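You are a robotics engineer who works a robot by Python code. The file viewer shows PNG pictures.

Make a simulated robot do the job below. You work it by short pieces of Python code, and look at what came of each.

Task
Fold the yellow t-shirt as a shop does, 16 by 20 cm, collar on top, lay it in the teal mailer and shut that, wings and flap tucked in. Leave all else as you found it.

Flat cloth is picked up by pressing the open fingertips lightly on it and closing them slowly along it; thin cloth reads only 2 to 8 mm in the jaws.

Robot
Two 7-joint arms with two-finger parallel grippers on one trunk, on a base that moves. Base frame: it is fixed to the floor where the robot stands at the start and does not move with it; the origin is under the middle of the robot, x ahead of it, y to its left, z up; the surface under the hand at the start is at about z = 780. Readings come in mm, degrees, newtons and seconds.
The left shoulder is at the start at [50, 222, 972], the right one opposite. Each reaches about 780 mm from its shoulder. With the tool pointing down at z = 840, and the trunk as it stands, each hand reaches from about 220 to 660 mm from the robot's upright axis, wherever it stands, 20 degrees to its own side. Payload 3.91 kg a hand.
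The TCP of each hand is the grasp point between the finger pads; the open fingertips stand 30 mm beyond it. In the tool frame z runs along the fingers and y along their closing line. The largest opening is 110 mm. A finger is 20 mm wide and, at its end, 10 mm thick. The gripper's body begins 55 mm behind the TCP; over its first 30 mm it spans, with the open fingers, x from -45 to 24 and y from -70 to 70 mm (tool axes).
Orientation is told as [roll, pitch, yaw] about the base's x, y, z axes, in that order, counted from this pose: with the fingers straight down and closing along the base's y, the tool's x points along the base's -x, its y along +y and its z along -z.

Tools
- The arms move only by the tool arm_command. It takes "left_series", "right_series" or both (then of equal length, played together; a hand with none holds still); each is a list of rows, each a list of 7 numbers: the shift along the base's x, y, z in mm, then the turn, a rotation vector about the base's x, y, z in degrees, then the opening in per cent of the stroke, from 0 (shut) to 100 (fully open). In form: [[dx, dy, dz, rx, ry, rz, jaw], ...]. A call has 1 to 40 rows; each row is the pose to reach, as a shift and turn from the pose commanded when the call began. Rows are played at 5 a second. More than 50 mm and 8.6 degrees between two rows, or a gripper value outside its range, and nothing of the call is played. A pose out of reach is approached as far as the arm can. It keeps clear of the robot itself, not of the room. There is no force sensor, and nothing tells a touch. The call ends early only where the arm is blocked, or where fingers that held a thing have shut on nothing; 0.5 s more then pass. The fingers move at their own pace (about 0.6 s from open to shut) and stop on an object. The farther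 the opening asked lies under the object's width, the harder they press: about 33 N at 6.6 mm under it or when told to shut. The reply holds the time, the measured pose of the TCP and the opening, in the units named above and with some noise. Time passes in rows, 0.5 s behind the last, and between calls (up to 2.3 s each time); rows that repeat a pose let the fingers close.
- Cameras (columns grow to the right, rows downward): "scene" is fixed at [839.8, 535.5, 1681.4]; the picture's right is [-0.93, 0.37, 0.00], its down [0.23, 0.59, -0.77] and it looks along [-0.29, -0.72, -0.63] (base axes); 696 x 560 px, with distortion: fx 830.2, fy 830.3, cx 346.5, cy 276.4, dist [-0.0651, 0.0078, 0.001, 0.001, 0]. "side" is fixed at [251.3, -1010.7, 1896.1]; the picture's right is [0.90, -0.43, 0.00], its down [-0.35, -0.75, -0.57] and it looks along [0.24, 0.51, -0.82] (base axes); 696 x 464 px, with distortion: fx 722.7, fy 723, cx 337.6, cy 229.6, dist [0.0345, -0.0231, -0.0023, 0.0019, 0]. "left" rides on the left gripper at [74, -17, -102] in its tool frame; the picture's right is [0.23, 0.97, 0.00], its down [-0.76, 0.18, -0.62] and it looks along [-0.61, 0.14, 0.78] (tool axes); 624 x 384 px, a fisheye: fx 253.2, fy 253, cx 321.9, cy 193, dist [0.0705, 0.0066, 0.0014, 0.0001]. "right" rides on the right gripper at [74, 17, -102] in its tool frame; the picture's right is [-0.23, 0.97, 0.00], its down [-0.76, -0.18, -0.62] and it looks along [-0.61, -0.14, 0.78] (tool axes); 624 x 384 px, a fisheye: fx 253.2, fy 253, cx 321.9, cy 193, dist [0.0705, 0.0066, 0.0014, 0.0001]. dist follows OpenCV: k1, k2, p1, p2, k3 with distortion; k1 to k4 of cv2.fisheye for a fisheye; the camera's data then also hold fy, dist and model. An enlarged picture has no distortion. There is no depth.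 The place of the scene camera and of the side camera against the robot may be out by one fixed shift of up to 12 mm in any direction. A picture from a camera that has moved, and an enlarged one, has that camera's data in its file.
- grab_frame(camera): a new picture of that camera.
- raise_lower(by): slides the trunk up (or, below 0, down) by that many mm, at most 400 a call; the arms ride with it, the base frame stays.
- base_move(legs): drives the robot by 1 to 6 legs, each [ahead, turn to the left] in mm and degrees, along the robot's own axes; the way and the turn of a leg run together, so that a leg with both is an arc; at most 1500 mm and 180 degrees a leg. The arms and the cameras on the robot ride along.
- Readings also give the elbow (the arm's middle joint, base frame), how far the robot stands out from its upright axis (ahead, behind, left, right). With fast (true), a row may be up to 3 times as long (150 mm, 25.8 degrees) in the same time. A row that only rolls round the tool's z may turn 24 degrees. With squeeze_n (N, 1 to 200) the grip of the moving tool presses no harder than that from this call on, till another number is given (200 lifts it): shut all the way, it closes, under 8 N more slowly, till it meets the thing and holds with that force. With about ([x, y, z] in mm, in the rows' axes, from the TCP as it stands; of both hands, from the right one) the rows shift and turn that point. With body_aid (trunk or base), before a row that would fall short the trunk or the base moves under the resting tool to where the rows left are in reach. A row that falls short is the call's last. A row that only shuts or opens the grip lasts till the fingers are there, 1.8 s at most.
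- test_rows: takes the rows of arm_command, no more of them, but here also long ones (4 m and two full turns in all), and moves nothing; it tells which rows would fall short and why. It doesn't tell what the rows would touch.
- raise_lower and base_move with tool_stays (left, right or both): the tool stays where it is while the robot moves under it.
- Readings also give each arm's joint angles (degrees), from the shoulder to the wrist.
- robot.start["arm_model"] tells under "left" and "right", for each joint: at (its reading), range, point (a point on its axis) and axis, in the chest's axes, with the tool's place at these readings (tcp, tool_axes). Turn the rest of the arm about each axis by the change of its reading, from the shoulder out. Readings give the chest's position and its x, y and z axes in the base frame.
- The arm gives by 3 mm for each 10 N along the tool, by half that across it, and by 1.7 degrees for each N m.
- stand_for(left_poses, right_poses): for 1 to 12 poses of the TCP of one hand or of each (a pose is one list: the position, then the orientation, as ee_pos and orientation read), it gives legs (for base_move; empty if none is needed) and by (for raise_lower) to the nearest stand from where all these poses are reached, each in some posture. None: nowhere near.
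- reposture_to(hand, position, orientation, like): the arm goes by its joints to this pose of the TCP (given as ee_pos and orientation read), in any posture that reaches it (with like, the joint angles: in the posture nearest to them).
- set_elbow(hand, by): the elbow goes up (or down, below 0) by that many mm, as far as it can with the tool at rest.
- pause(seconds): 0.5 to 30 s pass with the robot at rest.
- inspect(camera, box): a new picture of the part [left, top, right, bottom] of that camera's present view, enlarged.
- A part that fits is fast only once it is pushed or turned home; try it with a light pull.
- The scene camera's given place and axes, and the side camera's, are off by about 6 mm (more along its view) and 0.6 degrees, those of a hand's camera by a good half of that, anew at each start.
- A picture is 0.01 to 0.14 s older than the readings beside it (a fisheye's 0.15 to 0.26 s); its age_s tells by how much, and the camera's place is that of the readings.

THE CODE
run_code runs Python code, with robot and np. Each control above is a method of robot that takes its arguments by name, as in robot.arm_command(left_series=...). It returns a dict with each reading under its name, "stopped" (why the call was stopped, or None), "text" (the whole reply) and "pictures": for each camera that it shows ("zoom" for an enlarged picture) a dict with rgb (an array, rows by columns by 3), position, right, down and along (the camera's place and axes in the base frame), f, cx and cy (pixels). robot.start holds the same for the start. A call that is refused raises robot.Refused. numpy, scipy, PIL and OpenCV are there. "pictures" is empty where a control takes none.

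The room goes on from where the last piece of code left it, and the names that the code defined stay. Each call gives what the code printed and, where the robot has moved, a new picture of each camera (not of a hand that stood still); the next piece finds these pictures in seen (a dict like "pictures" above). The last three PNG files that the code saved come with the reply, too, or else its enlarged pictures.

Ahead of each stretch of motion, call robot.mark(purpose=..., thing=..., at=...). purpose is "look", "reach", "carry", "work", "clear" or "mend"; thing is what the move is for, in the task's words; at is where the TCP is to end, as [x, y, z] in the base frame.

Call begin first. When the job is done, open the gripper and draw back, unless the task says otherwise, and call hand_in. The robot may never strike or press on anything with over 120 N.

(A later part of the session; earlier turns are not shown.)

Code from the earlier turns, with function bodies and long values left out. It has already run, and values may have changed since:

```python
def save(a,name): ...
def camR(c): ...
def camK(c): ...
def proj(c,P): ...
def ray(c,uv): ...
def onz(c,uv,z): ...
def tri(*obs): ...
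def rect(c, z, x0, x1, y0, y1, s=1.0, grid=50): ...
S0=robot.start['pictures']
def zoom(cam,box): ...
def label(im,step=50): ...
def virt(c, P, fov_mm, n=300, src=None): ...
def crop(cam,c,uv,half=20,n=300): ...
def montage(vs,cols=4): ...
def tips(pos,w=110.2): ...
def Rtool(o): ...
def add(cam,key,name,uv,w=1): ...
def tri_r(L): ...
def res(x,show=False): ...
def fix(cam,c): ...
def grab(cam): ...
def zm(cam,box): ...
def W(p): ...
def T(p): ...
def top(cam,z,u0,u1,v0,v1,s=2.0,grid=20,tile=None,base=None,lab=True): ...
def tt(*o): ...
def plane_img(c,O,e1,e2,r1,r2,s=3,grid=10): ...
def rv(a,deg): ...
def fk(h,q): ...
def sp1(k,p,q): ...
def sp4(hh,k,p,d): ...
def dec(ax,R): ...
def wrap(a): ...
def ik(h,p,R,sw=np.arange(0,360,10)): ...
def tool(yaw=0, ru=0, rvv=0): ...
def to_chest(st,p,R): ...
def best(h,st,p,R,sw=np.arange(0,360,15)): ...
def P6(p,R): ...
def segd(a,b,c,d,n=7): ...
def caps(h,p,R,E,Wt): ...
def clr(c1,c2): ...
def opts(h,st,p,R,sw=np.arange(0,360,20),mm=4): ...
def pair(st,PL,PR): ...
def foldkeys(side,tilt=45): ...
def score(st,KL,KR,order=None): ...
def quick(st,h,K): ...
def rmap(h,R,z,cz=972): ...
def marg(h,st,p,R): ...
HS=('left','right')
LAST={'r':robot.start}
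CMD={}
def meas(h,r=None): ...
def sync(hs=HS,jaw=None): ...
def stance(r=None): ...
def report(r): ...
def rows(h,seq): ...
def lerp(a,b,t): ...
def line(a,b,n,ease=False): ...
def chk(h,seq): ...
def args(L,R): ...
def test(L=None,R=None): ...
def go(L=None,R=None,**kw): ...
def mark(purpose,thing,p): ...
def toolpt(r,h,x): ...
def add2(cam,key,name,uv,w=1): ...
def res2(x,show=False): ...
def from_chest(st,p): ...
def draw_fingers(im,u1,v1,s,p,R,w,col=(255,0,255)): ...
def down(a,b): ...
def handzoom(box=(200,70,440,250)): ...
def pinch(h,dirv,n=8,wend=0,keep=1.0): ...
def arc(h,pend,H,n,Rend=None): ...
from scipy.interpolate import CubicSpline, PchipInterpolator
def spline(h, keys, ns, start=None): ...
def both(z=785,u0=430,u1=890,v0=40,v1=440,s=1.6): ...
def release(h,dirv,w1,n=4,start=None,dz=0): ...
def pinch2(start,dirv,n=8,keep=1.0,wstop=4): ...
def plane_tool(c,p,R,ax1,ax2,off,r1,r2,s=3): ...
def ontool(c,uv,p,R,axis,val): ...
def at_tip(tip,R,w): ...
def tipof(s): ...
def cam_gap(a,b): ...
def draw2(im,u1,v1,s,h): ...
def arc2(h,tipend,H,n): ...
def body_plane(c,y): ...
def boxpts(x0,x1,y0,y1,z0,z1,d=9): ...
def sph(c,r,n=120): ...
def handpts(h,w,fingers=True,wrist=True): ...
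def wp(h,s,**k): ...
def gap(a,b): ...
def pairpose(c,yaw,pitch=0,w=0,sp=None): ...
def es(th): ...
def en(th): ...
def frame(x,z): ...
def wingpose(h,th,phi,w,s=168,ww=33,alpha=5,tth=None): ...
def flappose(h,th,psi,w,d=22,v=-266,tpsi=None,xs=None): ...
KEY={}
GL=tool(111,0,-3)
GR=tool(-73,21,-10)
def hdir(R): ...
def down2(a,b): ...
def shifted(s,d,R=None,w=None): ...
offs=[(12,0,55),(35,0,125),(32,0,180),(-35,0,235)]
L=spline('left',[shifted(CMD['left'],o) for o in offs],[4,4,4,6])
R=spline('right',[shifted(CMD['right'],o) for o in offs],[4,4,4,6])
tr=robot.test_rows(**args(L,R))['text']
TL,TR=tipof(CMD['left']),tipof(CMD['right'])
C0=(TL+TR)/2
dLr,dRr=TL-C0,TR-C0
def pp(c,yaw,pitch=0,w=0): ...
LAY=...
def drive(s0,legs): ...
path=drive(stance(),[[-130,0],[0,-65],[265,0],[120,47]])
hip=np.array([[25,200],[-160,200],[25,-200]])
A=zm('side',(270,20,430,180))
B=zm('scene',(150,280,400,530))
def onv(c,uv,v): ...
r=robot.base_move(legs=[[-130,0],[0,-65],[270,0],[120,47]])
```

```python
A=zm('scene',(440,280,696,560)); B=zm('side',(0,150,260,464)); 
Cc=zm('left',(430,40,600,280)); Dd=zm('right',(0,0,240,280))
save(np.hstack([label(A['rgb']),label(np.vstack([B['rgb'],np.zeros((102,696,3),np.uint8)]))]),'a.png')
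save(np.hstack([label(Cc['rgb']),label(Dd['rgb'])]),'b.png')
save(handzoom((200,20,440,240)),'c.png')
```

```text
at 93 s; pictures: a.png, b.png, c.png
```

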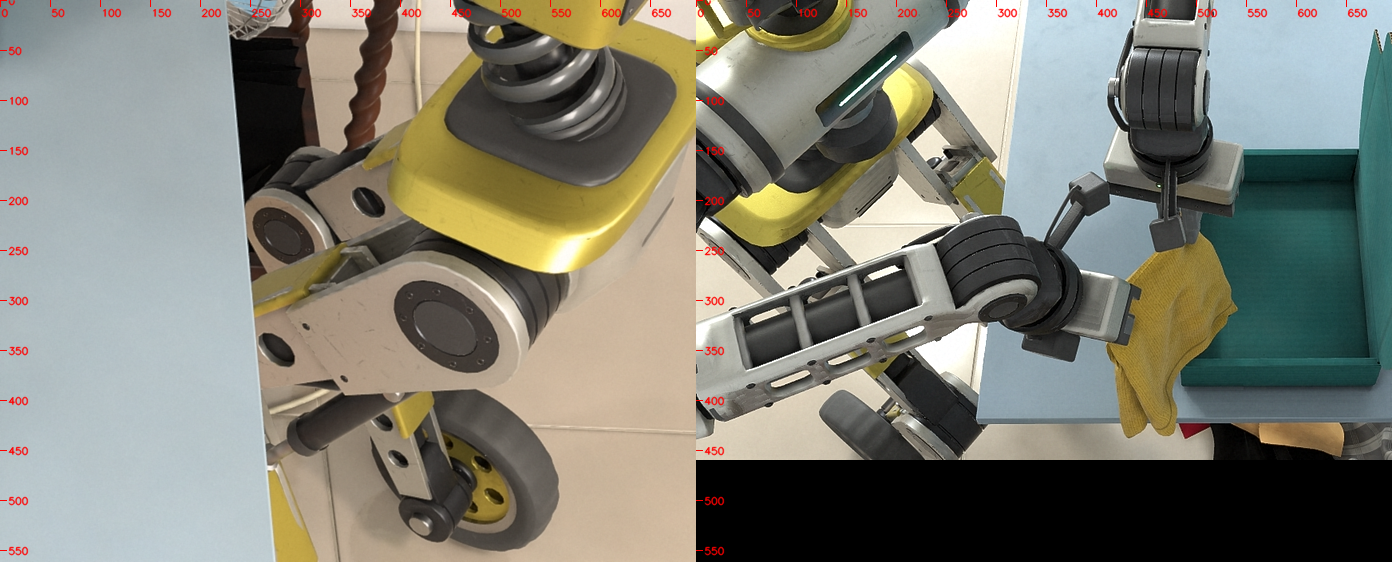

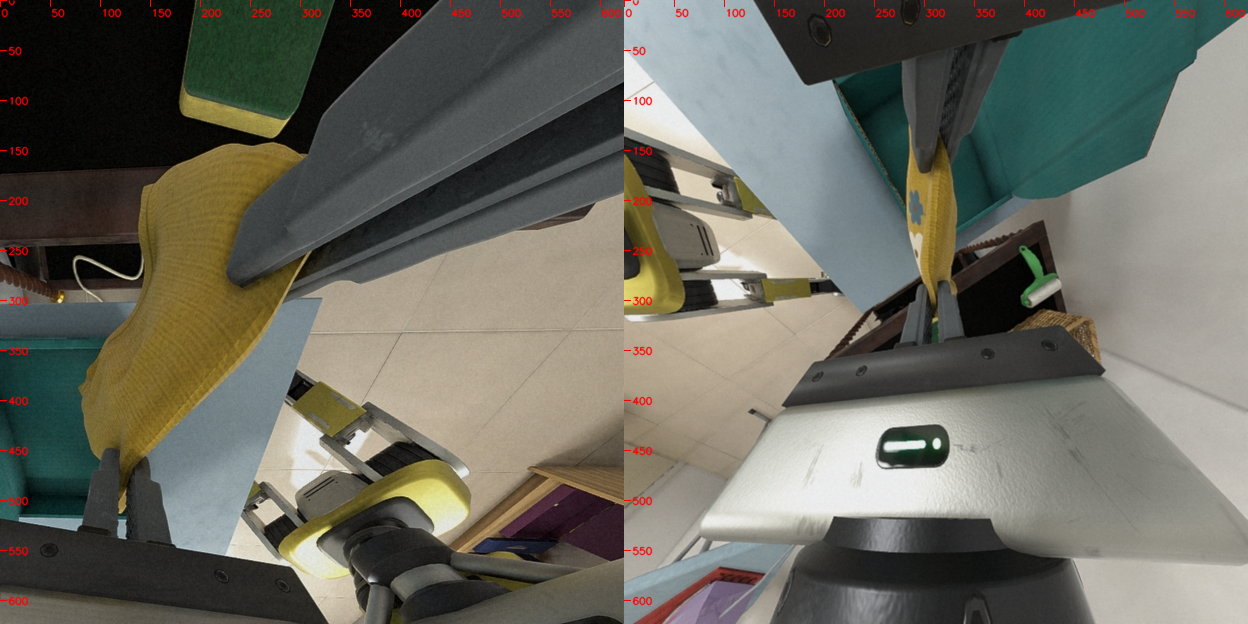

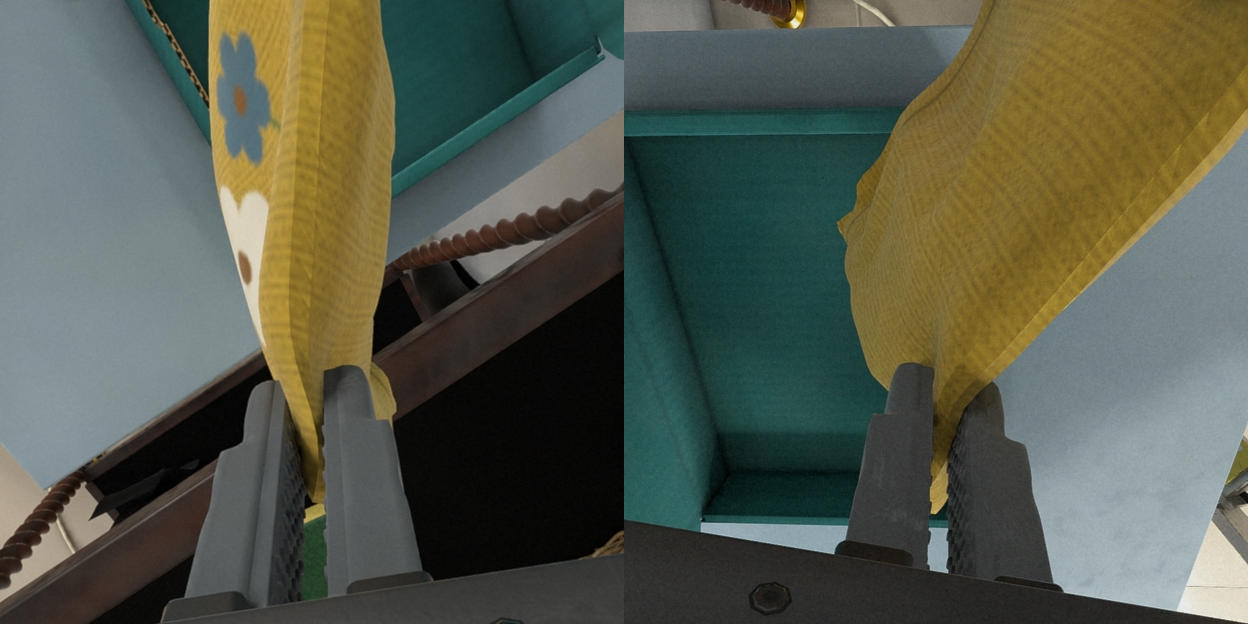

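```python
st=stance()
c=grab('side'); sc=grab('scene')
print('cart shift check', np.abs(sc['rgb'][20:200,400:560].astype(float)-S0['scene']['rgb'][20:200,400:560]).mean())
print('R knee',tt((A,(281,230)),(B,(900-696,440))))
for s2 in [(228,-133,hd,1072) for hd in (-36,-28,-24,-20,-15)]:
    m=[]
    for c,pt in (LAY[0],LAY[1],LAY[3],LAY[-1],((713,-345,815),10),((713,-326,803),0)):
        a,b=pp(c,-96,pt); m+=[round(marg('left',s2,*a[:2])),round(marg('right',s2,*b[:2]))]
    print(s2,m,[round(marg(h,s2,*k[:2])) for n,(h,k) in KEY.items() if not n.startswith('lay')])
```

```text
cart shift check 52.70465277777778
R knee (array([ 257.9, -339.9,  393.5]), [46.5, 46.5])
(228, -133, -36, 1072) [18, -9, 20, 3, 26, 19, 31, 28, 30, 30, 39, 22] [28, 25, 20, 25, 22, 24, -9, 16, 20, -9, 16, 14]
(228, -133, -28, 1072) [19, 3, 21, 11, 30, 29, 27, 38, 22, 40, 36, 32] [26, 29, 26, 27, 26, 28, -9, 32, 32, -9, 27, 24]
(228, -133, -24, 1072) [20, 7, 21, 16, 29, 34, 19, 42, 10, 42, 29, 35] [29, 31, 29, 28, 29, 30, -9, 39, 38, -9, 32, 29]
(228, -133, -20, 1072) [20, 11, 21, 20, 25, 37, 3, 39, -9, 38, 21, 36] [31, 33, 31, 28, 31, 33, 25, 39, 40, 11, 35, 35]
(228, -133, -15, 1072) [20, 17, 22, 26, 17, 35, -9, 34, -9, 33, 7, 34] [33, 35, 32, 22, 29, 29, 37, 39, 38, 22, 35, 41]
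at 93 s; pictures: none, as the robot has not moved
```

```python
mark('carry','yellow t-shirt',(768,-325,832))
r=robot.base_move(legs=[[0,15]])
LAST['r']=r; sync(); report(r)
TL,TR=tipof(CMD['left']),tipof(CMD['right']); Cn=(TL+TR)/2; d=TL-TR; yaw_now=np.degrees(np.arctan2(d[1],d[0])-np.arctan2((dLr-dRr)[1],(dLr-dRr)[0])); print(Cn,yaw_now,np.linalg.norm(d))
def pairpath(keys,ns):
    # keys: (u,v,z,yaw,pitch)
    t=np.r_[0,np.cumsum(ns)]; X=PchipInterpolator(t,np.array(keys,float))(np.arange(1,t[-1]+1))
    P=[pp(x[:3],x[3],x[4]) for x in X]; return [p[0] for p in P],[p[1] for p in P]
k0=(Cn[0],Cn[1],Cn[2],yaw_now,0)
L,R=pairpath([k0,(690,-200,1026,-55,6),(706,-105,1018,-88,12),(711,-88,972,-96,14)],[7,7,5])
L2,R2=pairpath([(711,-88,972,-96,14),(712,-150,956,-96,14),(713,-200,925,-96,12),(713,-260,868,-96,10),(713,-300,825,-96,7),(713,-326,803,-96,5),(713,-345,812,-96,2)],[4,3,4,3,3,2])
test(L+L2,R+R2)
print([round(gap(a,b)) for a,b in zip(L,R)][::3],[int(wp('left',a)[:,0].max()) for a in L+L2])
```

```text
t 94.9 stopped None stance (np.float64(227.9), np.float64(-133.3), np.float64(-20.9), np.float64(1071.8))
  left [ 665.6 -228.  1049.9] z [ 0.05 -0.02 -1.  ] y [-1.   -0.02 -0.05] w 6.8  cmd-err [0. 0. 0.] [0. 0. 0.] q [131, 20, -114, 89, -54, 83, -8]
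  right [ 630.  -341.9 1050.7] z [ 0.28  0.29 -0.92] y [ 0.96 -0.07  0.27] w 7.6  cmd-err [0. 0. 0.] [0. 0. 0.] q [127, 32, -109, 98, -56, 65, -50]
[ 652.68095499 -280.91541567 1021.56854578] -20.11332404223807 108.54404434383844
left 38 max step [20.9  5.6]
right 38 max step [21.6  5.6]
every row is in reach
[20, 20, 20, 20, 21, 21, 21] [734, 747, 760, 771, 781, 790, 796, 802, 806, 808, 808, 810, 811, 811, 811, 812, 812, 813, 813, 813, 813, 813, 814, 814, 815, 815, 815, 815, 815, 815, 816, 816, 816, 816, 816, 816, 817, 817]
at 95 s; pictures: scene, right, left, side
```

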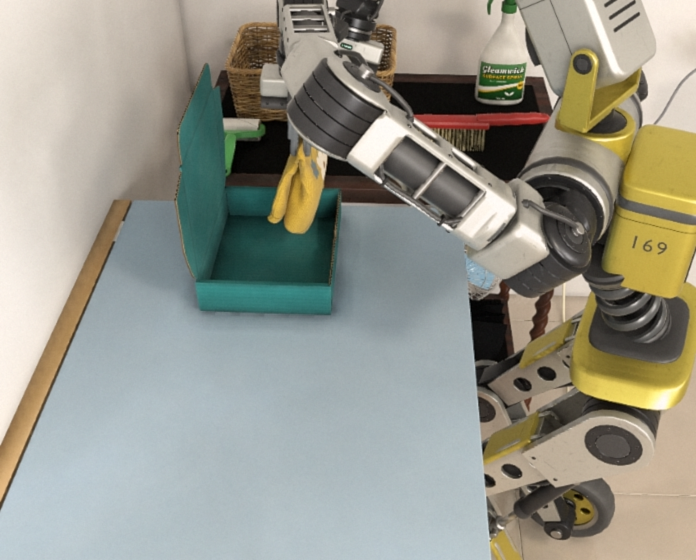

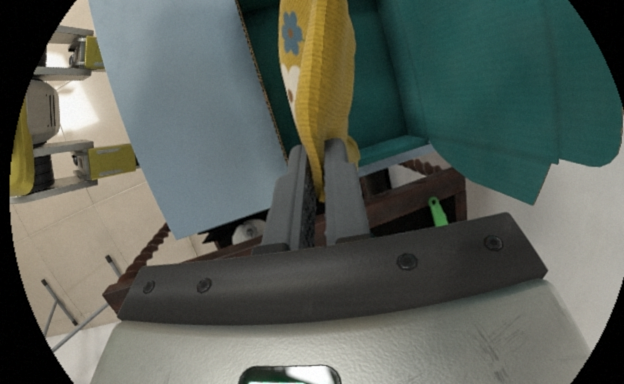

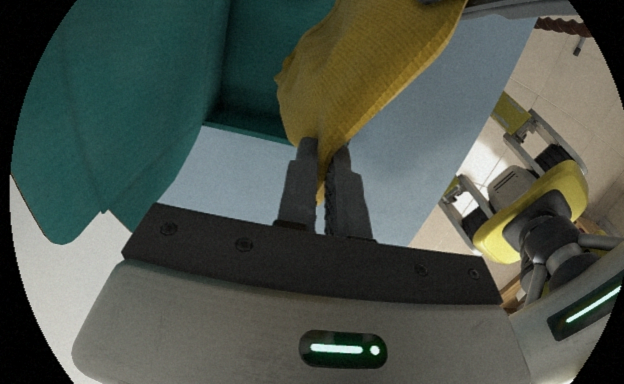

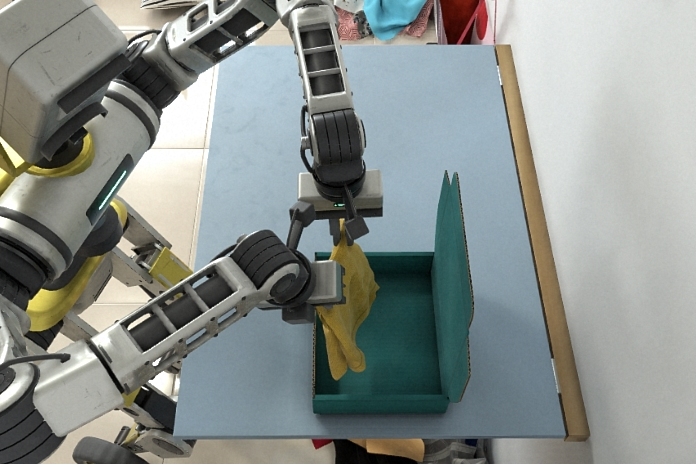

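```python
c=grab('left'); print('box front-left check',T(onz(grab('right'),(250,48),842)).round(1))
L,R=pairpath([k0,(690,-195,1027,-55,6),(707,-95,1022,-88,13),(712,-72,1005,-96,17)],[7,7,4])
tr=robot.test_rows(**args(L,R))['text']; print(tr)
assert tr.startswith('every')
r=go(L,R)
save(zm('side',(280,130,480,330))['rgb'],'b.png'); save(zm('scene',(130,150,380,380))['rgb'],'c.png')
```

```text
box front-left check [ 621.2 -215.5  842. ]
every row is in reach
t 100.4 stopped None stance (np.float64(227.9), np.float64(-133.3), np.float64(-20.9), np.float64(1072.7))
  left [ 765.3  -79.8 1033.6] z [ 0.03  0.24 -0.97] y [-0.26  0.94  0.23] w 6.8  cmd-err [-0.9  0.6 -0.5] [ 0.  -0.   0.1] q [122, 35, -112, 82, -72, 103, -103]
  right [ 646.3  -73.1 1034.6] z [ 0.37  0.07 -0.93] y [ 0.17 -0.98 -0.01] w 7.2  cmd-err [ 0.3 -0.1 -0.2] [-0.2 -0.1  0.1] q [118, -16, -90, 76, -81, 78, 63]
  >> ["left joints allow a turn about the tool's z of: [70.0, -280.0]", "right joints allow a turn about the tool's z of: [110.0, -230.0]"]
at 101 s; pictures: scene, right, left, side, b.png, c.png
```

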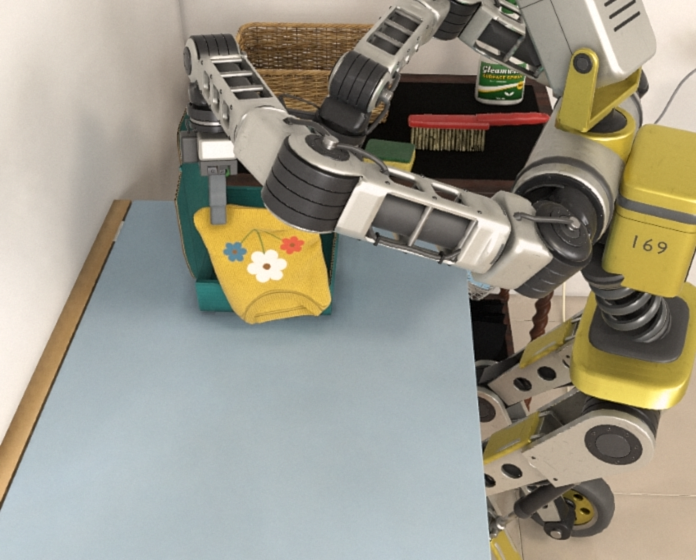

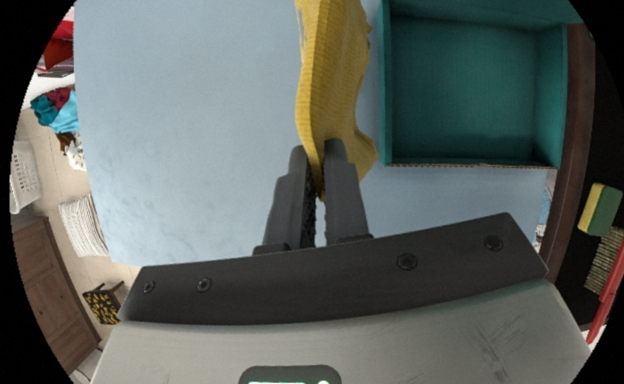

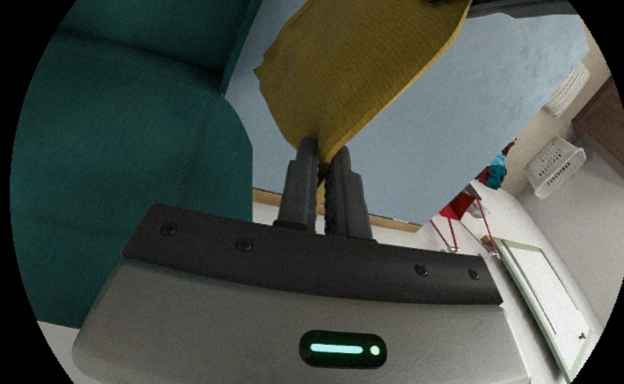

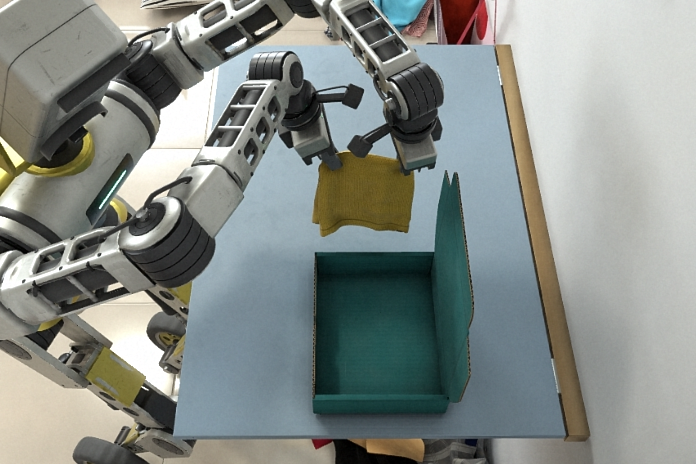

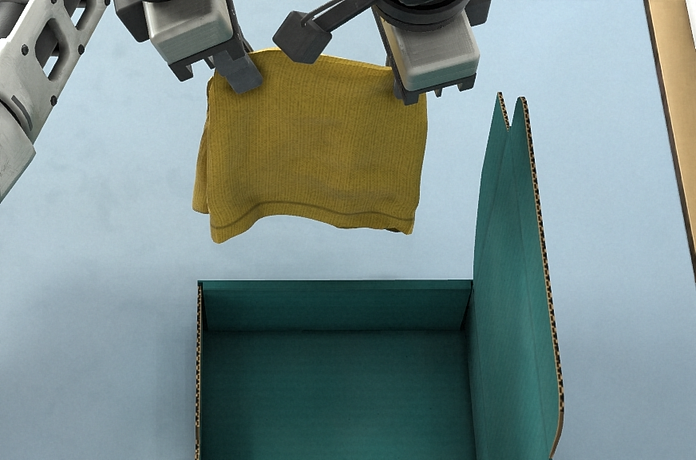

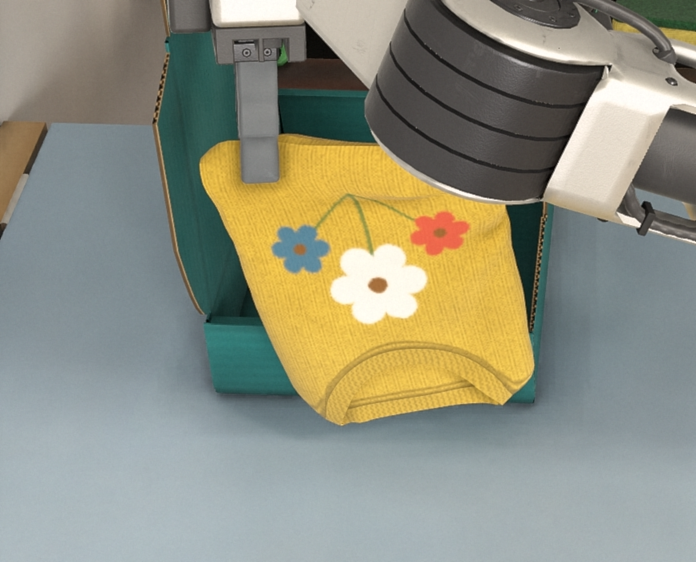

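```python
A=zm('side',(280,130,480,330)); B=zm('scene',(130,150,380,380))
a=plane_img(B,(0,-85,0),(1,0,0),(0,0,1),(580,860),(800,1060),s=2.3,grid=20)
b=plane_img(A,(0,-100,0),(1,0,0),(0,0,1),(580,860),(800,1060),s=2.3,grid=20)
save(np.hstack([a,b]),'a.png')
save(np.hstack([top('right',842,580,860,-300,0,2,tile=200),top('left',842,580,860,-300,0,2,tile=200)]),'b.png')
```

```text
at 101 s; pictures: a.png, b.png
```

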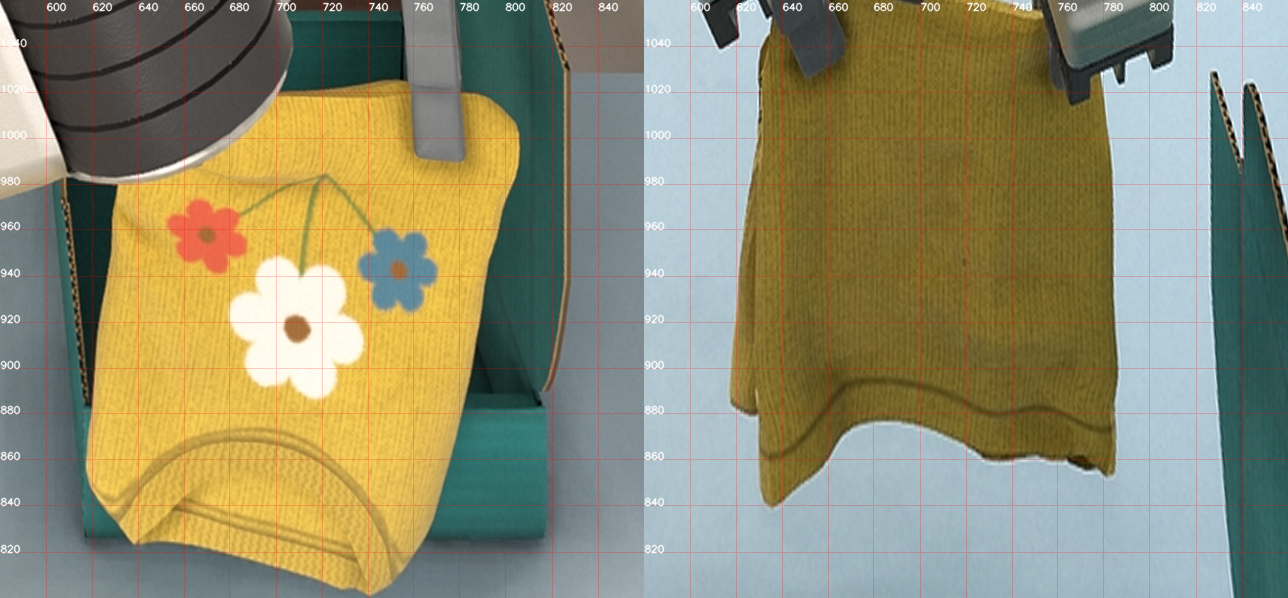

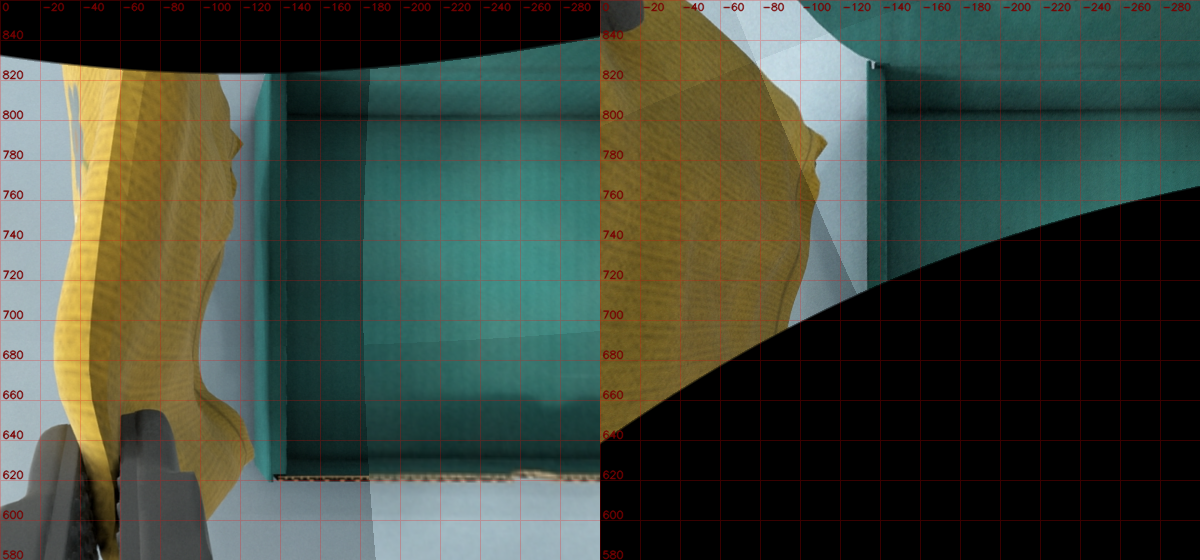

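```python
def pairpath2(keys,ns):
    t=np.r_[0,np.cumsum(ns)]; X=PchipInterpolator(t,np.array(keys,float))(np.arange(1,t[-1]+1)); L=[];R=[]
    for x in X:
        a,b=pp(x[:3],x[3],x[4]); L.append(shifted(a,(0,0,x[5]/2))); R.append(shifted(b,(0,0,-x[5]/2)))
    return L,R
K=[(712,-72,1005,-96,17,0),(716,-82,962,-96,17,13),(716,-138,948,-97,16,13),(716,-178,938,-99,14,12),(716,-214,915,-100,12,10),(716,-242,878,-101,10,6),(716,-274,845,-101.5,8,3),(716,-302,819,-101.5,6,1),(716,-324,804,-101.5,5,0)]
L,R=pairpath2(K,[4,4,3,3,3,3,3,3])
print([round(gap(a,b)) for a,b in zip(L,R)][::3],max(wp('left',a)[:,0].max() for a in L))
tr=robot.test_rows(**args(L,R))['text']; print(tr)
assert tr.startswith('every')
r=go(L,R)
save(zm('scene',(160,150,380,330))['rgb'],'c.png')
save(np.hstack([top(h,805,590,850,-420,-110,2,tile=200) for h in HS]),'b.png')
```

```text
[19, 16, 16, 16, 17, 18, 19, 20, 20] 819.0281094080593
every row is in reach
t 106.9 stopped None stance (np.float64(227.6), np.float64(-133.2), np.float64(-20.9), np.float64(1072.3))
  left [ 769.  -331.   834.3] z [ 0.01  0.04 -1.  ] y [-0.17  0.99  0.03] w 6.8  cmd-err [-1.4  0.5  0.3] [0.1 0.  0.1] q [90, -8, -109, 32, -75, 82, -111]
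  right [ 651.2 -312.6  834.6] z [ 0.34 -0.14 -0.93] y [ 0.08 -0.98  0.18] w 7.2  cmd-err [-0.1  0.4  0.7] [ 0.3 -0.3  0.3] q [105, 12, -119, 101, -104, 63, 66]
  >> ["left joints allow a turn about the tool's z of: [60.0, -290.0]", "right joints allow a turn about the tool's z of: [110.0, -240.0]"]
at 107 s; pictures: scene, right, left, side, c.png, b.png
```

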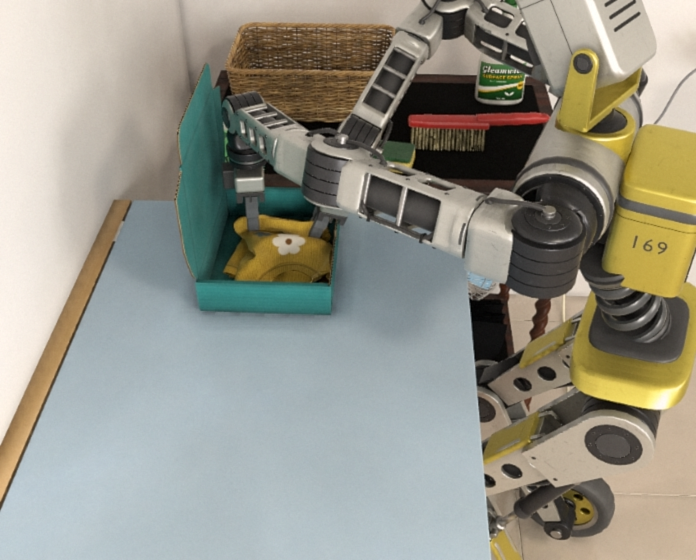

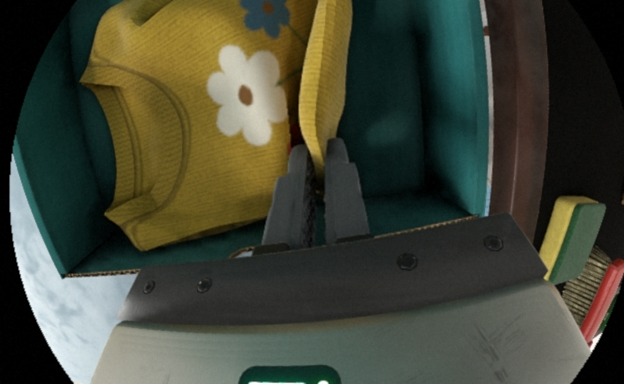

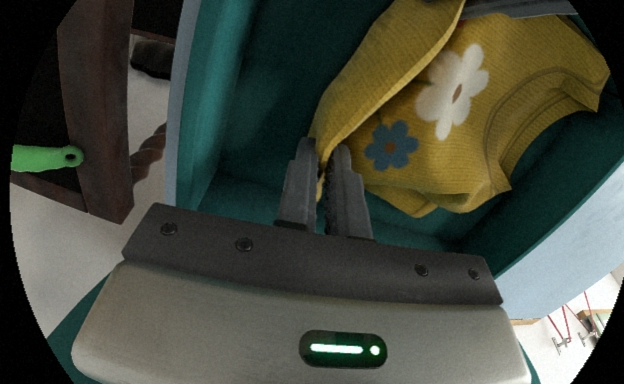

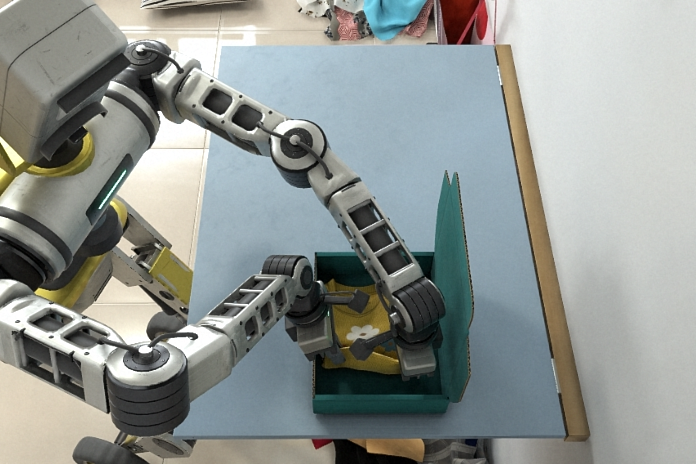

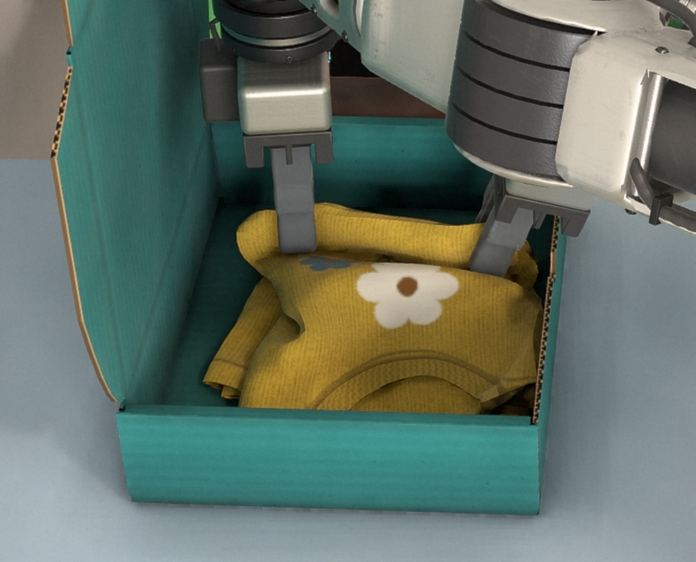

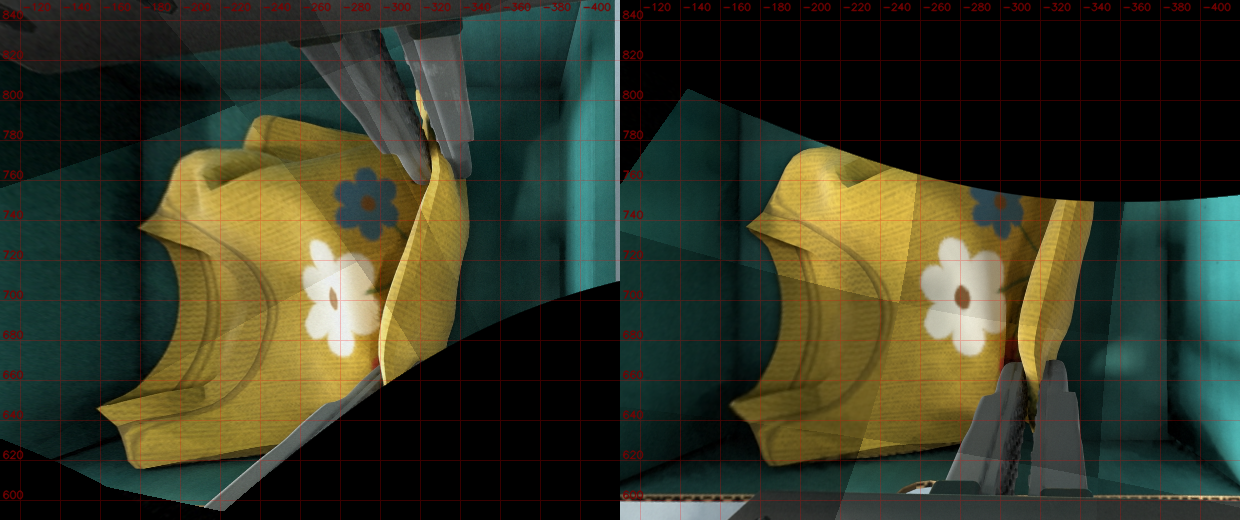

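```python
A=zm('side',(305,250,425,400)); B=zm('scene',(200,195,345,295)); Cc=zm('right',(40,0,340,290)); Dd=zm('left',(340,0,620,250))
save(np.hstack([label(A['rgb']),label(B['rgb'][:460])]),'a.png'); save(np.hstack([label(Cc['rgb']),label(Dd['rgb'])]),'b.png')
```

```text
at 107 s; pictures: a.png, b.png
```

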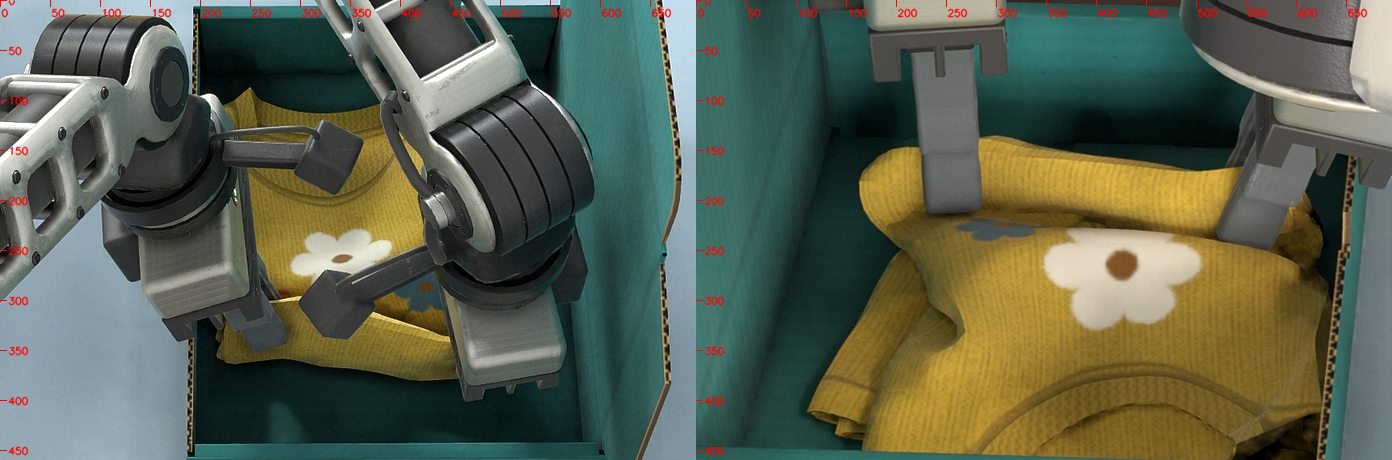

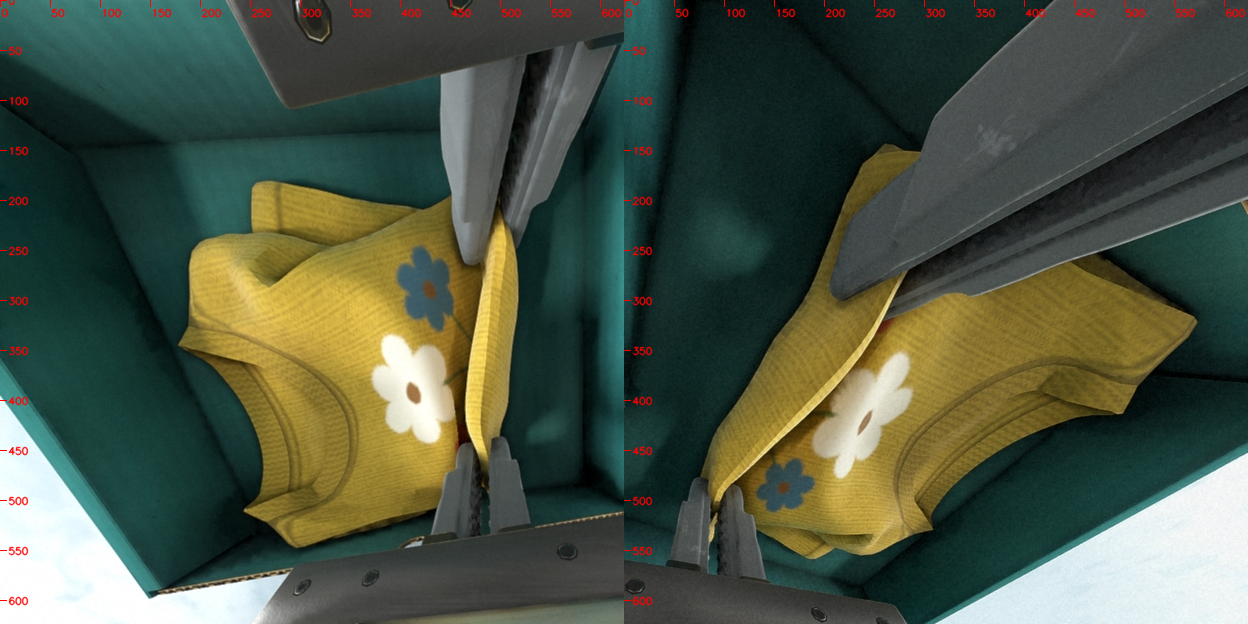

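```python
print('white centre',tt((A,(342,259)),(B,(426,264)),(Cc,(414,393)),(Dd,(241,425))))
print('blue centre',tt((A,(426,291)),(Cc,(429,289)),(Dd,(161,488))))
print('collar tip near',tt((A,(250,87)),(Cc,(244,511)),(Dd,(499,414))))
print('collar tip far',tt((Cc,(179,344)),(Dd,(308,530))))
print('near shoulder',tt((Cc,(297,547)),(Dd,(572,320))))
print('far shoulder',tt((Cc,(197,245)),(Dd,(250,553))))
print('hem far corner',tt((Cc,(255,184)),(B,(113,408)),(Dd,(187,558))))
print('neck mid',tt((A,(320,203)),(B,(440,364)),(Cc,(358,420))))
print('box FL',tt((A,(194,7)),(Cc,(150,597))))
```

```text
white centre (array([ 701.8, -280.4,  813.6]), [2.6, 1.4, 2.6, 0.8])
blue centre (array([ 745.2, -299.1,  816.4]), [2.1, 1.3, 1.4])
collar tip near (array([ 650.5, -171.7,  814.1]), [2.4, 1.9, 0.9])
collar tip far (array([ 740.2, -164.8,  795.3]), [0.4, 0.4])
near shoulder (array([ 622.8, -194.6,  816.1]), [0.1, 0.1])
far shoulder (array([ 768.5, -204.8,  810.5]), [1.9, 1.9])
hem far corner (array([ 806.4, -223.8,  787.5]), [0.5, 2.3, 1.8])
neck mid (array([ 692.3, -240.5,  800.1]), [3.7, 2.1, 4.0])
box FL (array([ 618.8, -131. ,  836. ]), [1.7, 1.7])
at 107 s; pictures: none, as the robot has not moved
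```

```python
a,b=pp((716,-332,805),-101.5,2)
L=line(CMD['left'],a,3); R=line(CMD['right'],b,3)
def ydir(Rm,sign):
    y=Rm[:,1].copy(); y[2]=0; y/=np.linalg.norm(y); return y*np.sign(y[1])*sign
def release2(start,dirv,w0,w1,n,dz=0,Rend=None):
    out=[]; t0=tipof(start)
    for k in range(1,n+1):
        wk=w0+(w1-w0)*k/n; Rk=start[1] if Rend is None else lerp(start,(start[0],Rend,0),k/n)[1]
        out.append(at_tip(t0+np.array(dirv)*(wk-w0)/2+[0,0,dz*k/n],Rk,wk))
    return out
a2,b2=pp((716,-332,805),-101.5,-2)
L+=release2(a,ydir(a[1],-1),7,40,5,dz=2,Rend=a2[1]); R+=release2(b,ydir(b[1],-1),7,44,5,dz=2,Rend=b2[1])
for h,s in (('left',L[-1]),('right',R[-1])):
    P=wp(h,s); lo=P[P[:,2]<845]; print(h,lo.min(0).round(),lo.max(0).round(),P[:,0].max().round())
print(gap(L[-1],R[-1]))
tr=robot.test_rows(**args(L,R))['text']; print(tr)
assert tr.startswith('every')
mark('clear','yellow t-shirt',L[-1][0])
r=go(L,R)
A=zm('side',(305,250,425,400)); B=zm('scene',(200,195,345,295)); Cc=zm('right',(40,0,440,290)); Dd=zm('left',(220,0,620,250))
save(np.hstack([label(A['rgb']),label(B['rgb'][:460])]),'a.png'); save(np.hstack([label(Cc['rgb']),label(Dd['rgb'])]),'b.png')
```

```text
left [ 757. -389.  804.] [ 791. -315.  845.] 827.0
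right [ 634. -376.  797.] [ 675. -295.  845.] 719.0
17.531041647261368
every row is in reach
t 108.9 stopped None stance (np.float64(227.8), np.float64(-133.4), np.float64(-20.9), np.float64(1072.3))
  left [ 773.5 -352.   836.9] z [-0.02 -0.09 -1.  ] y [-0.17  0.98 -0.08] w 40.0  cmd-err [-0.3  0.2  0. ] [-0.  -0.1  0.3] q [89, -9, -106, 27, -73, 78, -114]
  right [ 653.6 -336.5  836.5] z [ 0.32 -0.26 -0.91] y [ 0.09 -0.95  0.3 ] w 43.6  cmd-err [-0.  -0.4  0.1] [-0.  -0.2  0.2] q [106, 11, -121, 99, -103, 68, 63]
  >> ["left joints allow a turn about the tool's z of: [50.0, -290.0]", "right joints allow a turn about the tool's z of: [110.0, -230.0]"]
at 109 s; pictures: scene, right, left, side, a.png, b.png
```

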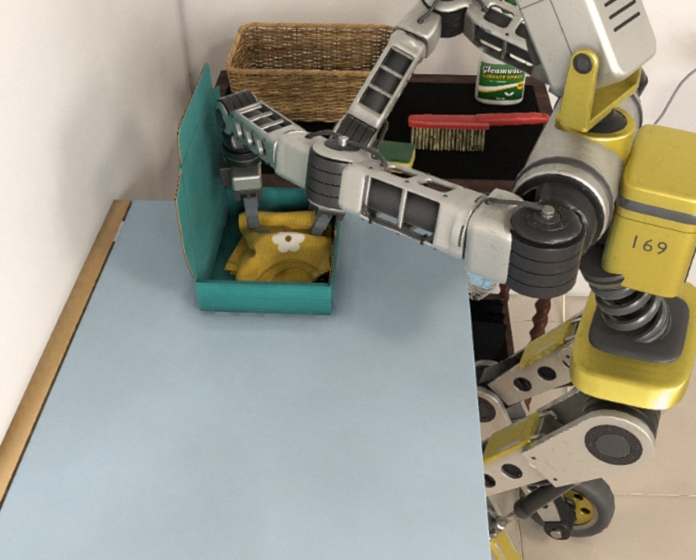

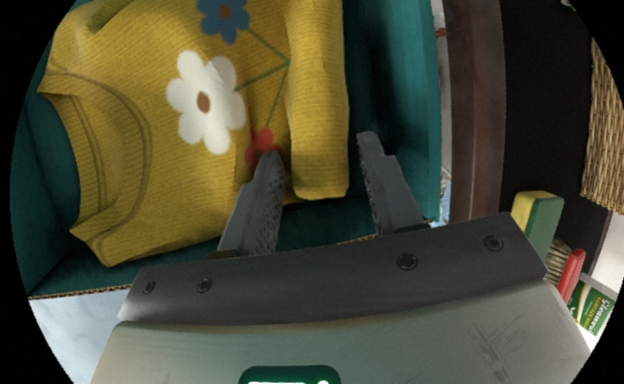

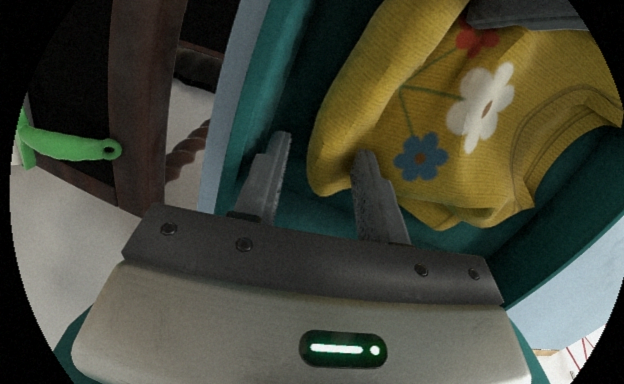

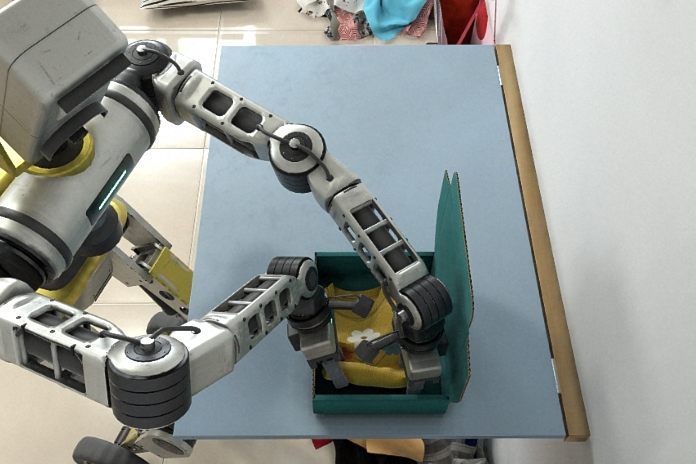

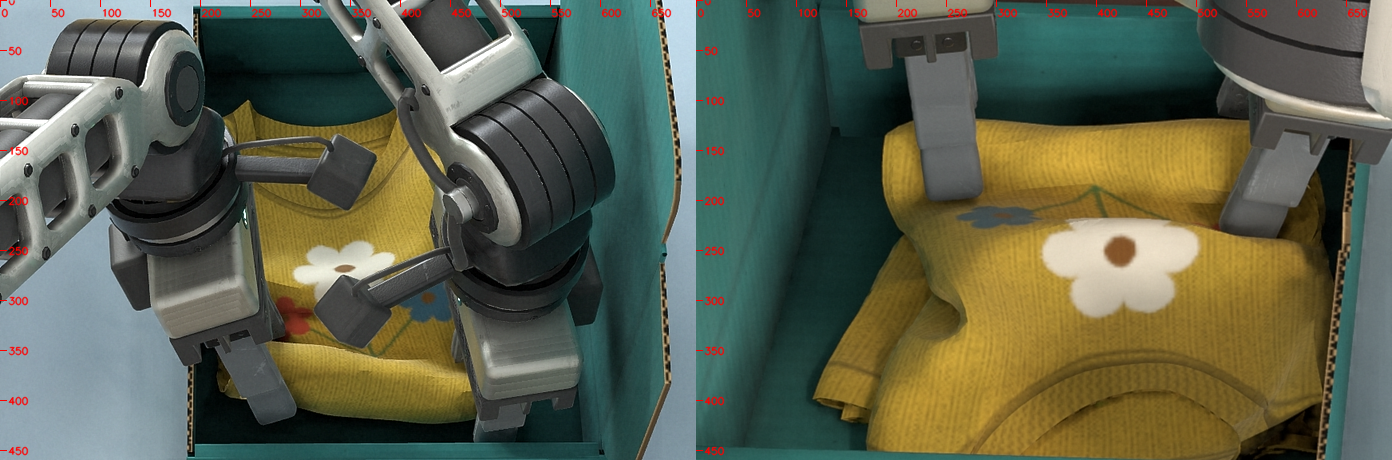

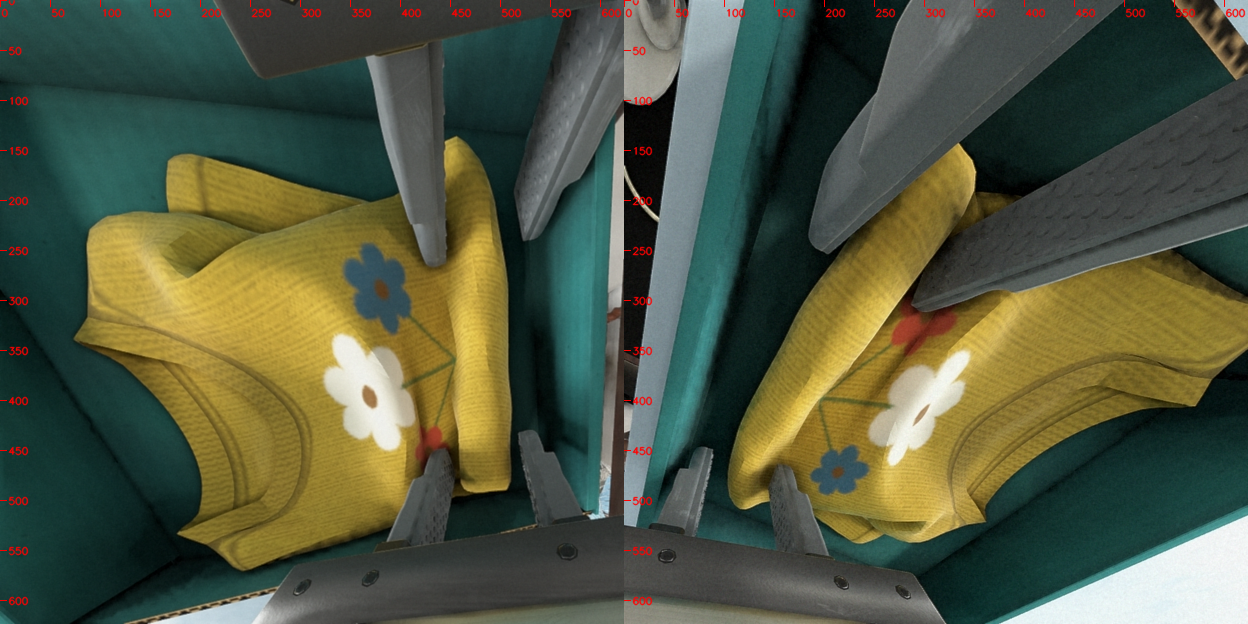

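```python
tl,tr_=tipof(CMD['left']),tipof(CMD['right'])
RLs=pp((0,0,0),-101.5,2)[0][1]; RRs=CMD['right'][1]
L=spline('left',[at_tip(tl+[-4,-3,12],RLs,34),at_tip(tl+[-6,-8,24],RLs,24),at_tip((760,-300,900),tool(0,0,-4),24),at_tip((745,-215,935),tool(0,0,-5),20)],[2,2,4,3])
R=spline('right',[at_tip(tr_+[0,-4,12],RRs,36),at_tip(tr_+[0,-11,24],RRs,24),at_tip((655,-355,895),RRs,24),at_tip((640,-350,925),RRs,20)],[2,2,4,3])
print([round(gap(a,b)) for a,b in zip(L,R)],[int(wp('left',a)[:,0].max()) for a in L])
tr=robot.test_rows(**args(L,R))['text']; print(tr)
```

```text
[22, 22, 21, 19, 13, 3, 1, 1, 1, 11, 32] [823, 820, 819, 818, 813, 808, 803, 798, 793, 788, 781]
every row is in reach
at 109 s; pictures: scene, side
```

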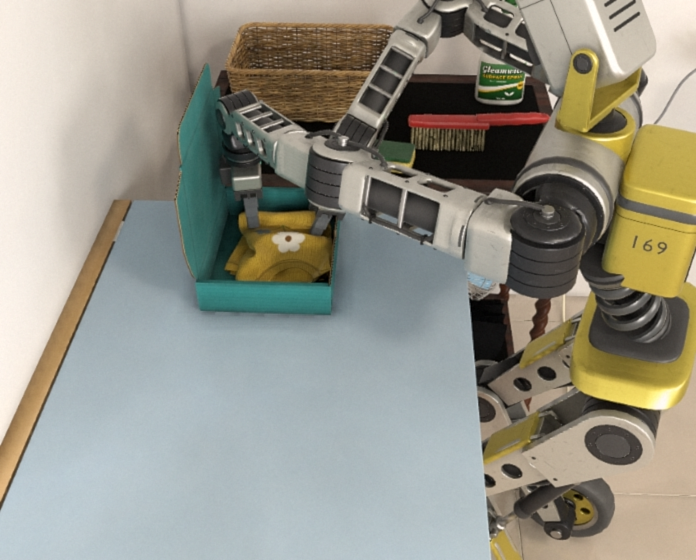

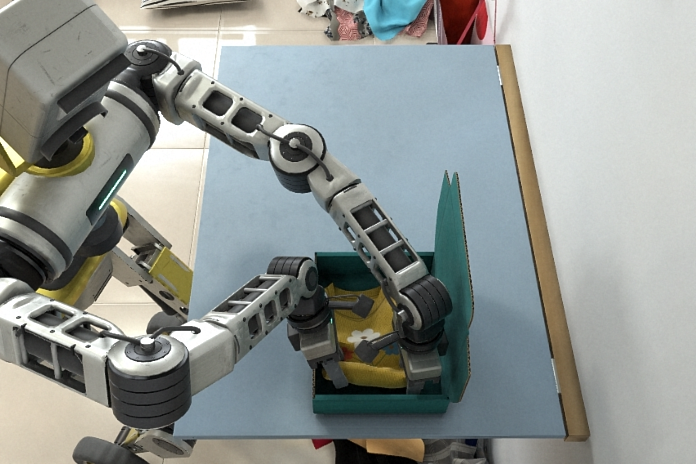

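```python
L=spline('left',[at_tip(tl+[-4,-3,12],RLs,34),at_tip(tl+[-6,-8,24],RLs,24),at_tip((764,-352,885),RLs,24),at_tip((762,-330,915),tool(5,2,-2),22),at_tip((748,-215,935),tool(0,0,-5),20)],[2,2,3,2,4])
R=spline('right',[at_tip(tr_+[0,-4,12],RRs,36),at_tip(tr_+[0,-11,24],RRs,24),at_tip((648,-355,885),RRs,24),at_tip((600,-358,910),RRs,22),at_tip((590,-360,915),RRs,20)],[2,2,3,2,4])
g=[round(gap(a,b)) for a,b in zip(L,R)]; print(g,[int(wp('left',a)[:,0].max()) for a in L])
tr=robot.test_rows(**args(L,R))['text']; print(tr)
assert tr.startswith('every') and min(g)>12
mark('clear','yellow t-shirt',L[-1][0])
r=go(L,R)
A=zm('side',(305,250,425,400)); B=zm('scene',(200,195,345,295))
save(np.hstack([label(A['rgb']),label(B['rgb'][:460])]),'a.png')
save(np.hstack([top(h,808,590,850,-420,-110,2,tile=160) for h in HS]),'b.png')
```

```text
[22, 22, 21, 19, 20, 19, 15, 13, 14, 3, 2, 17, 51] [823, 820, 818, 818, 816, 815, 814, 809, 805, 801, 796, 790, 784]
every row is in reach
Traceback (most recent call last):
  File "code70", line 6, in <module>
    assert tr.startswith('every') and min(g)>12
           ^^^^^^^^^^^^^^^^^^^^^^^^^^^^^^^^^^^^
AssertionError
at 109 s; pictures: scene, side
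```

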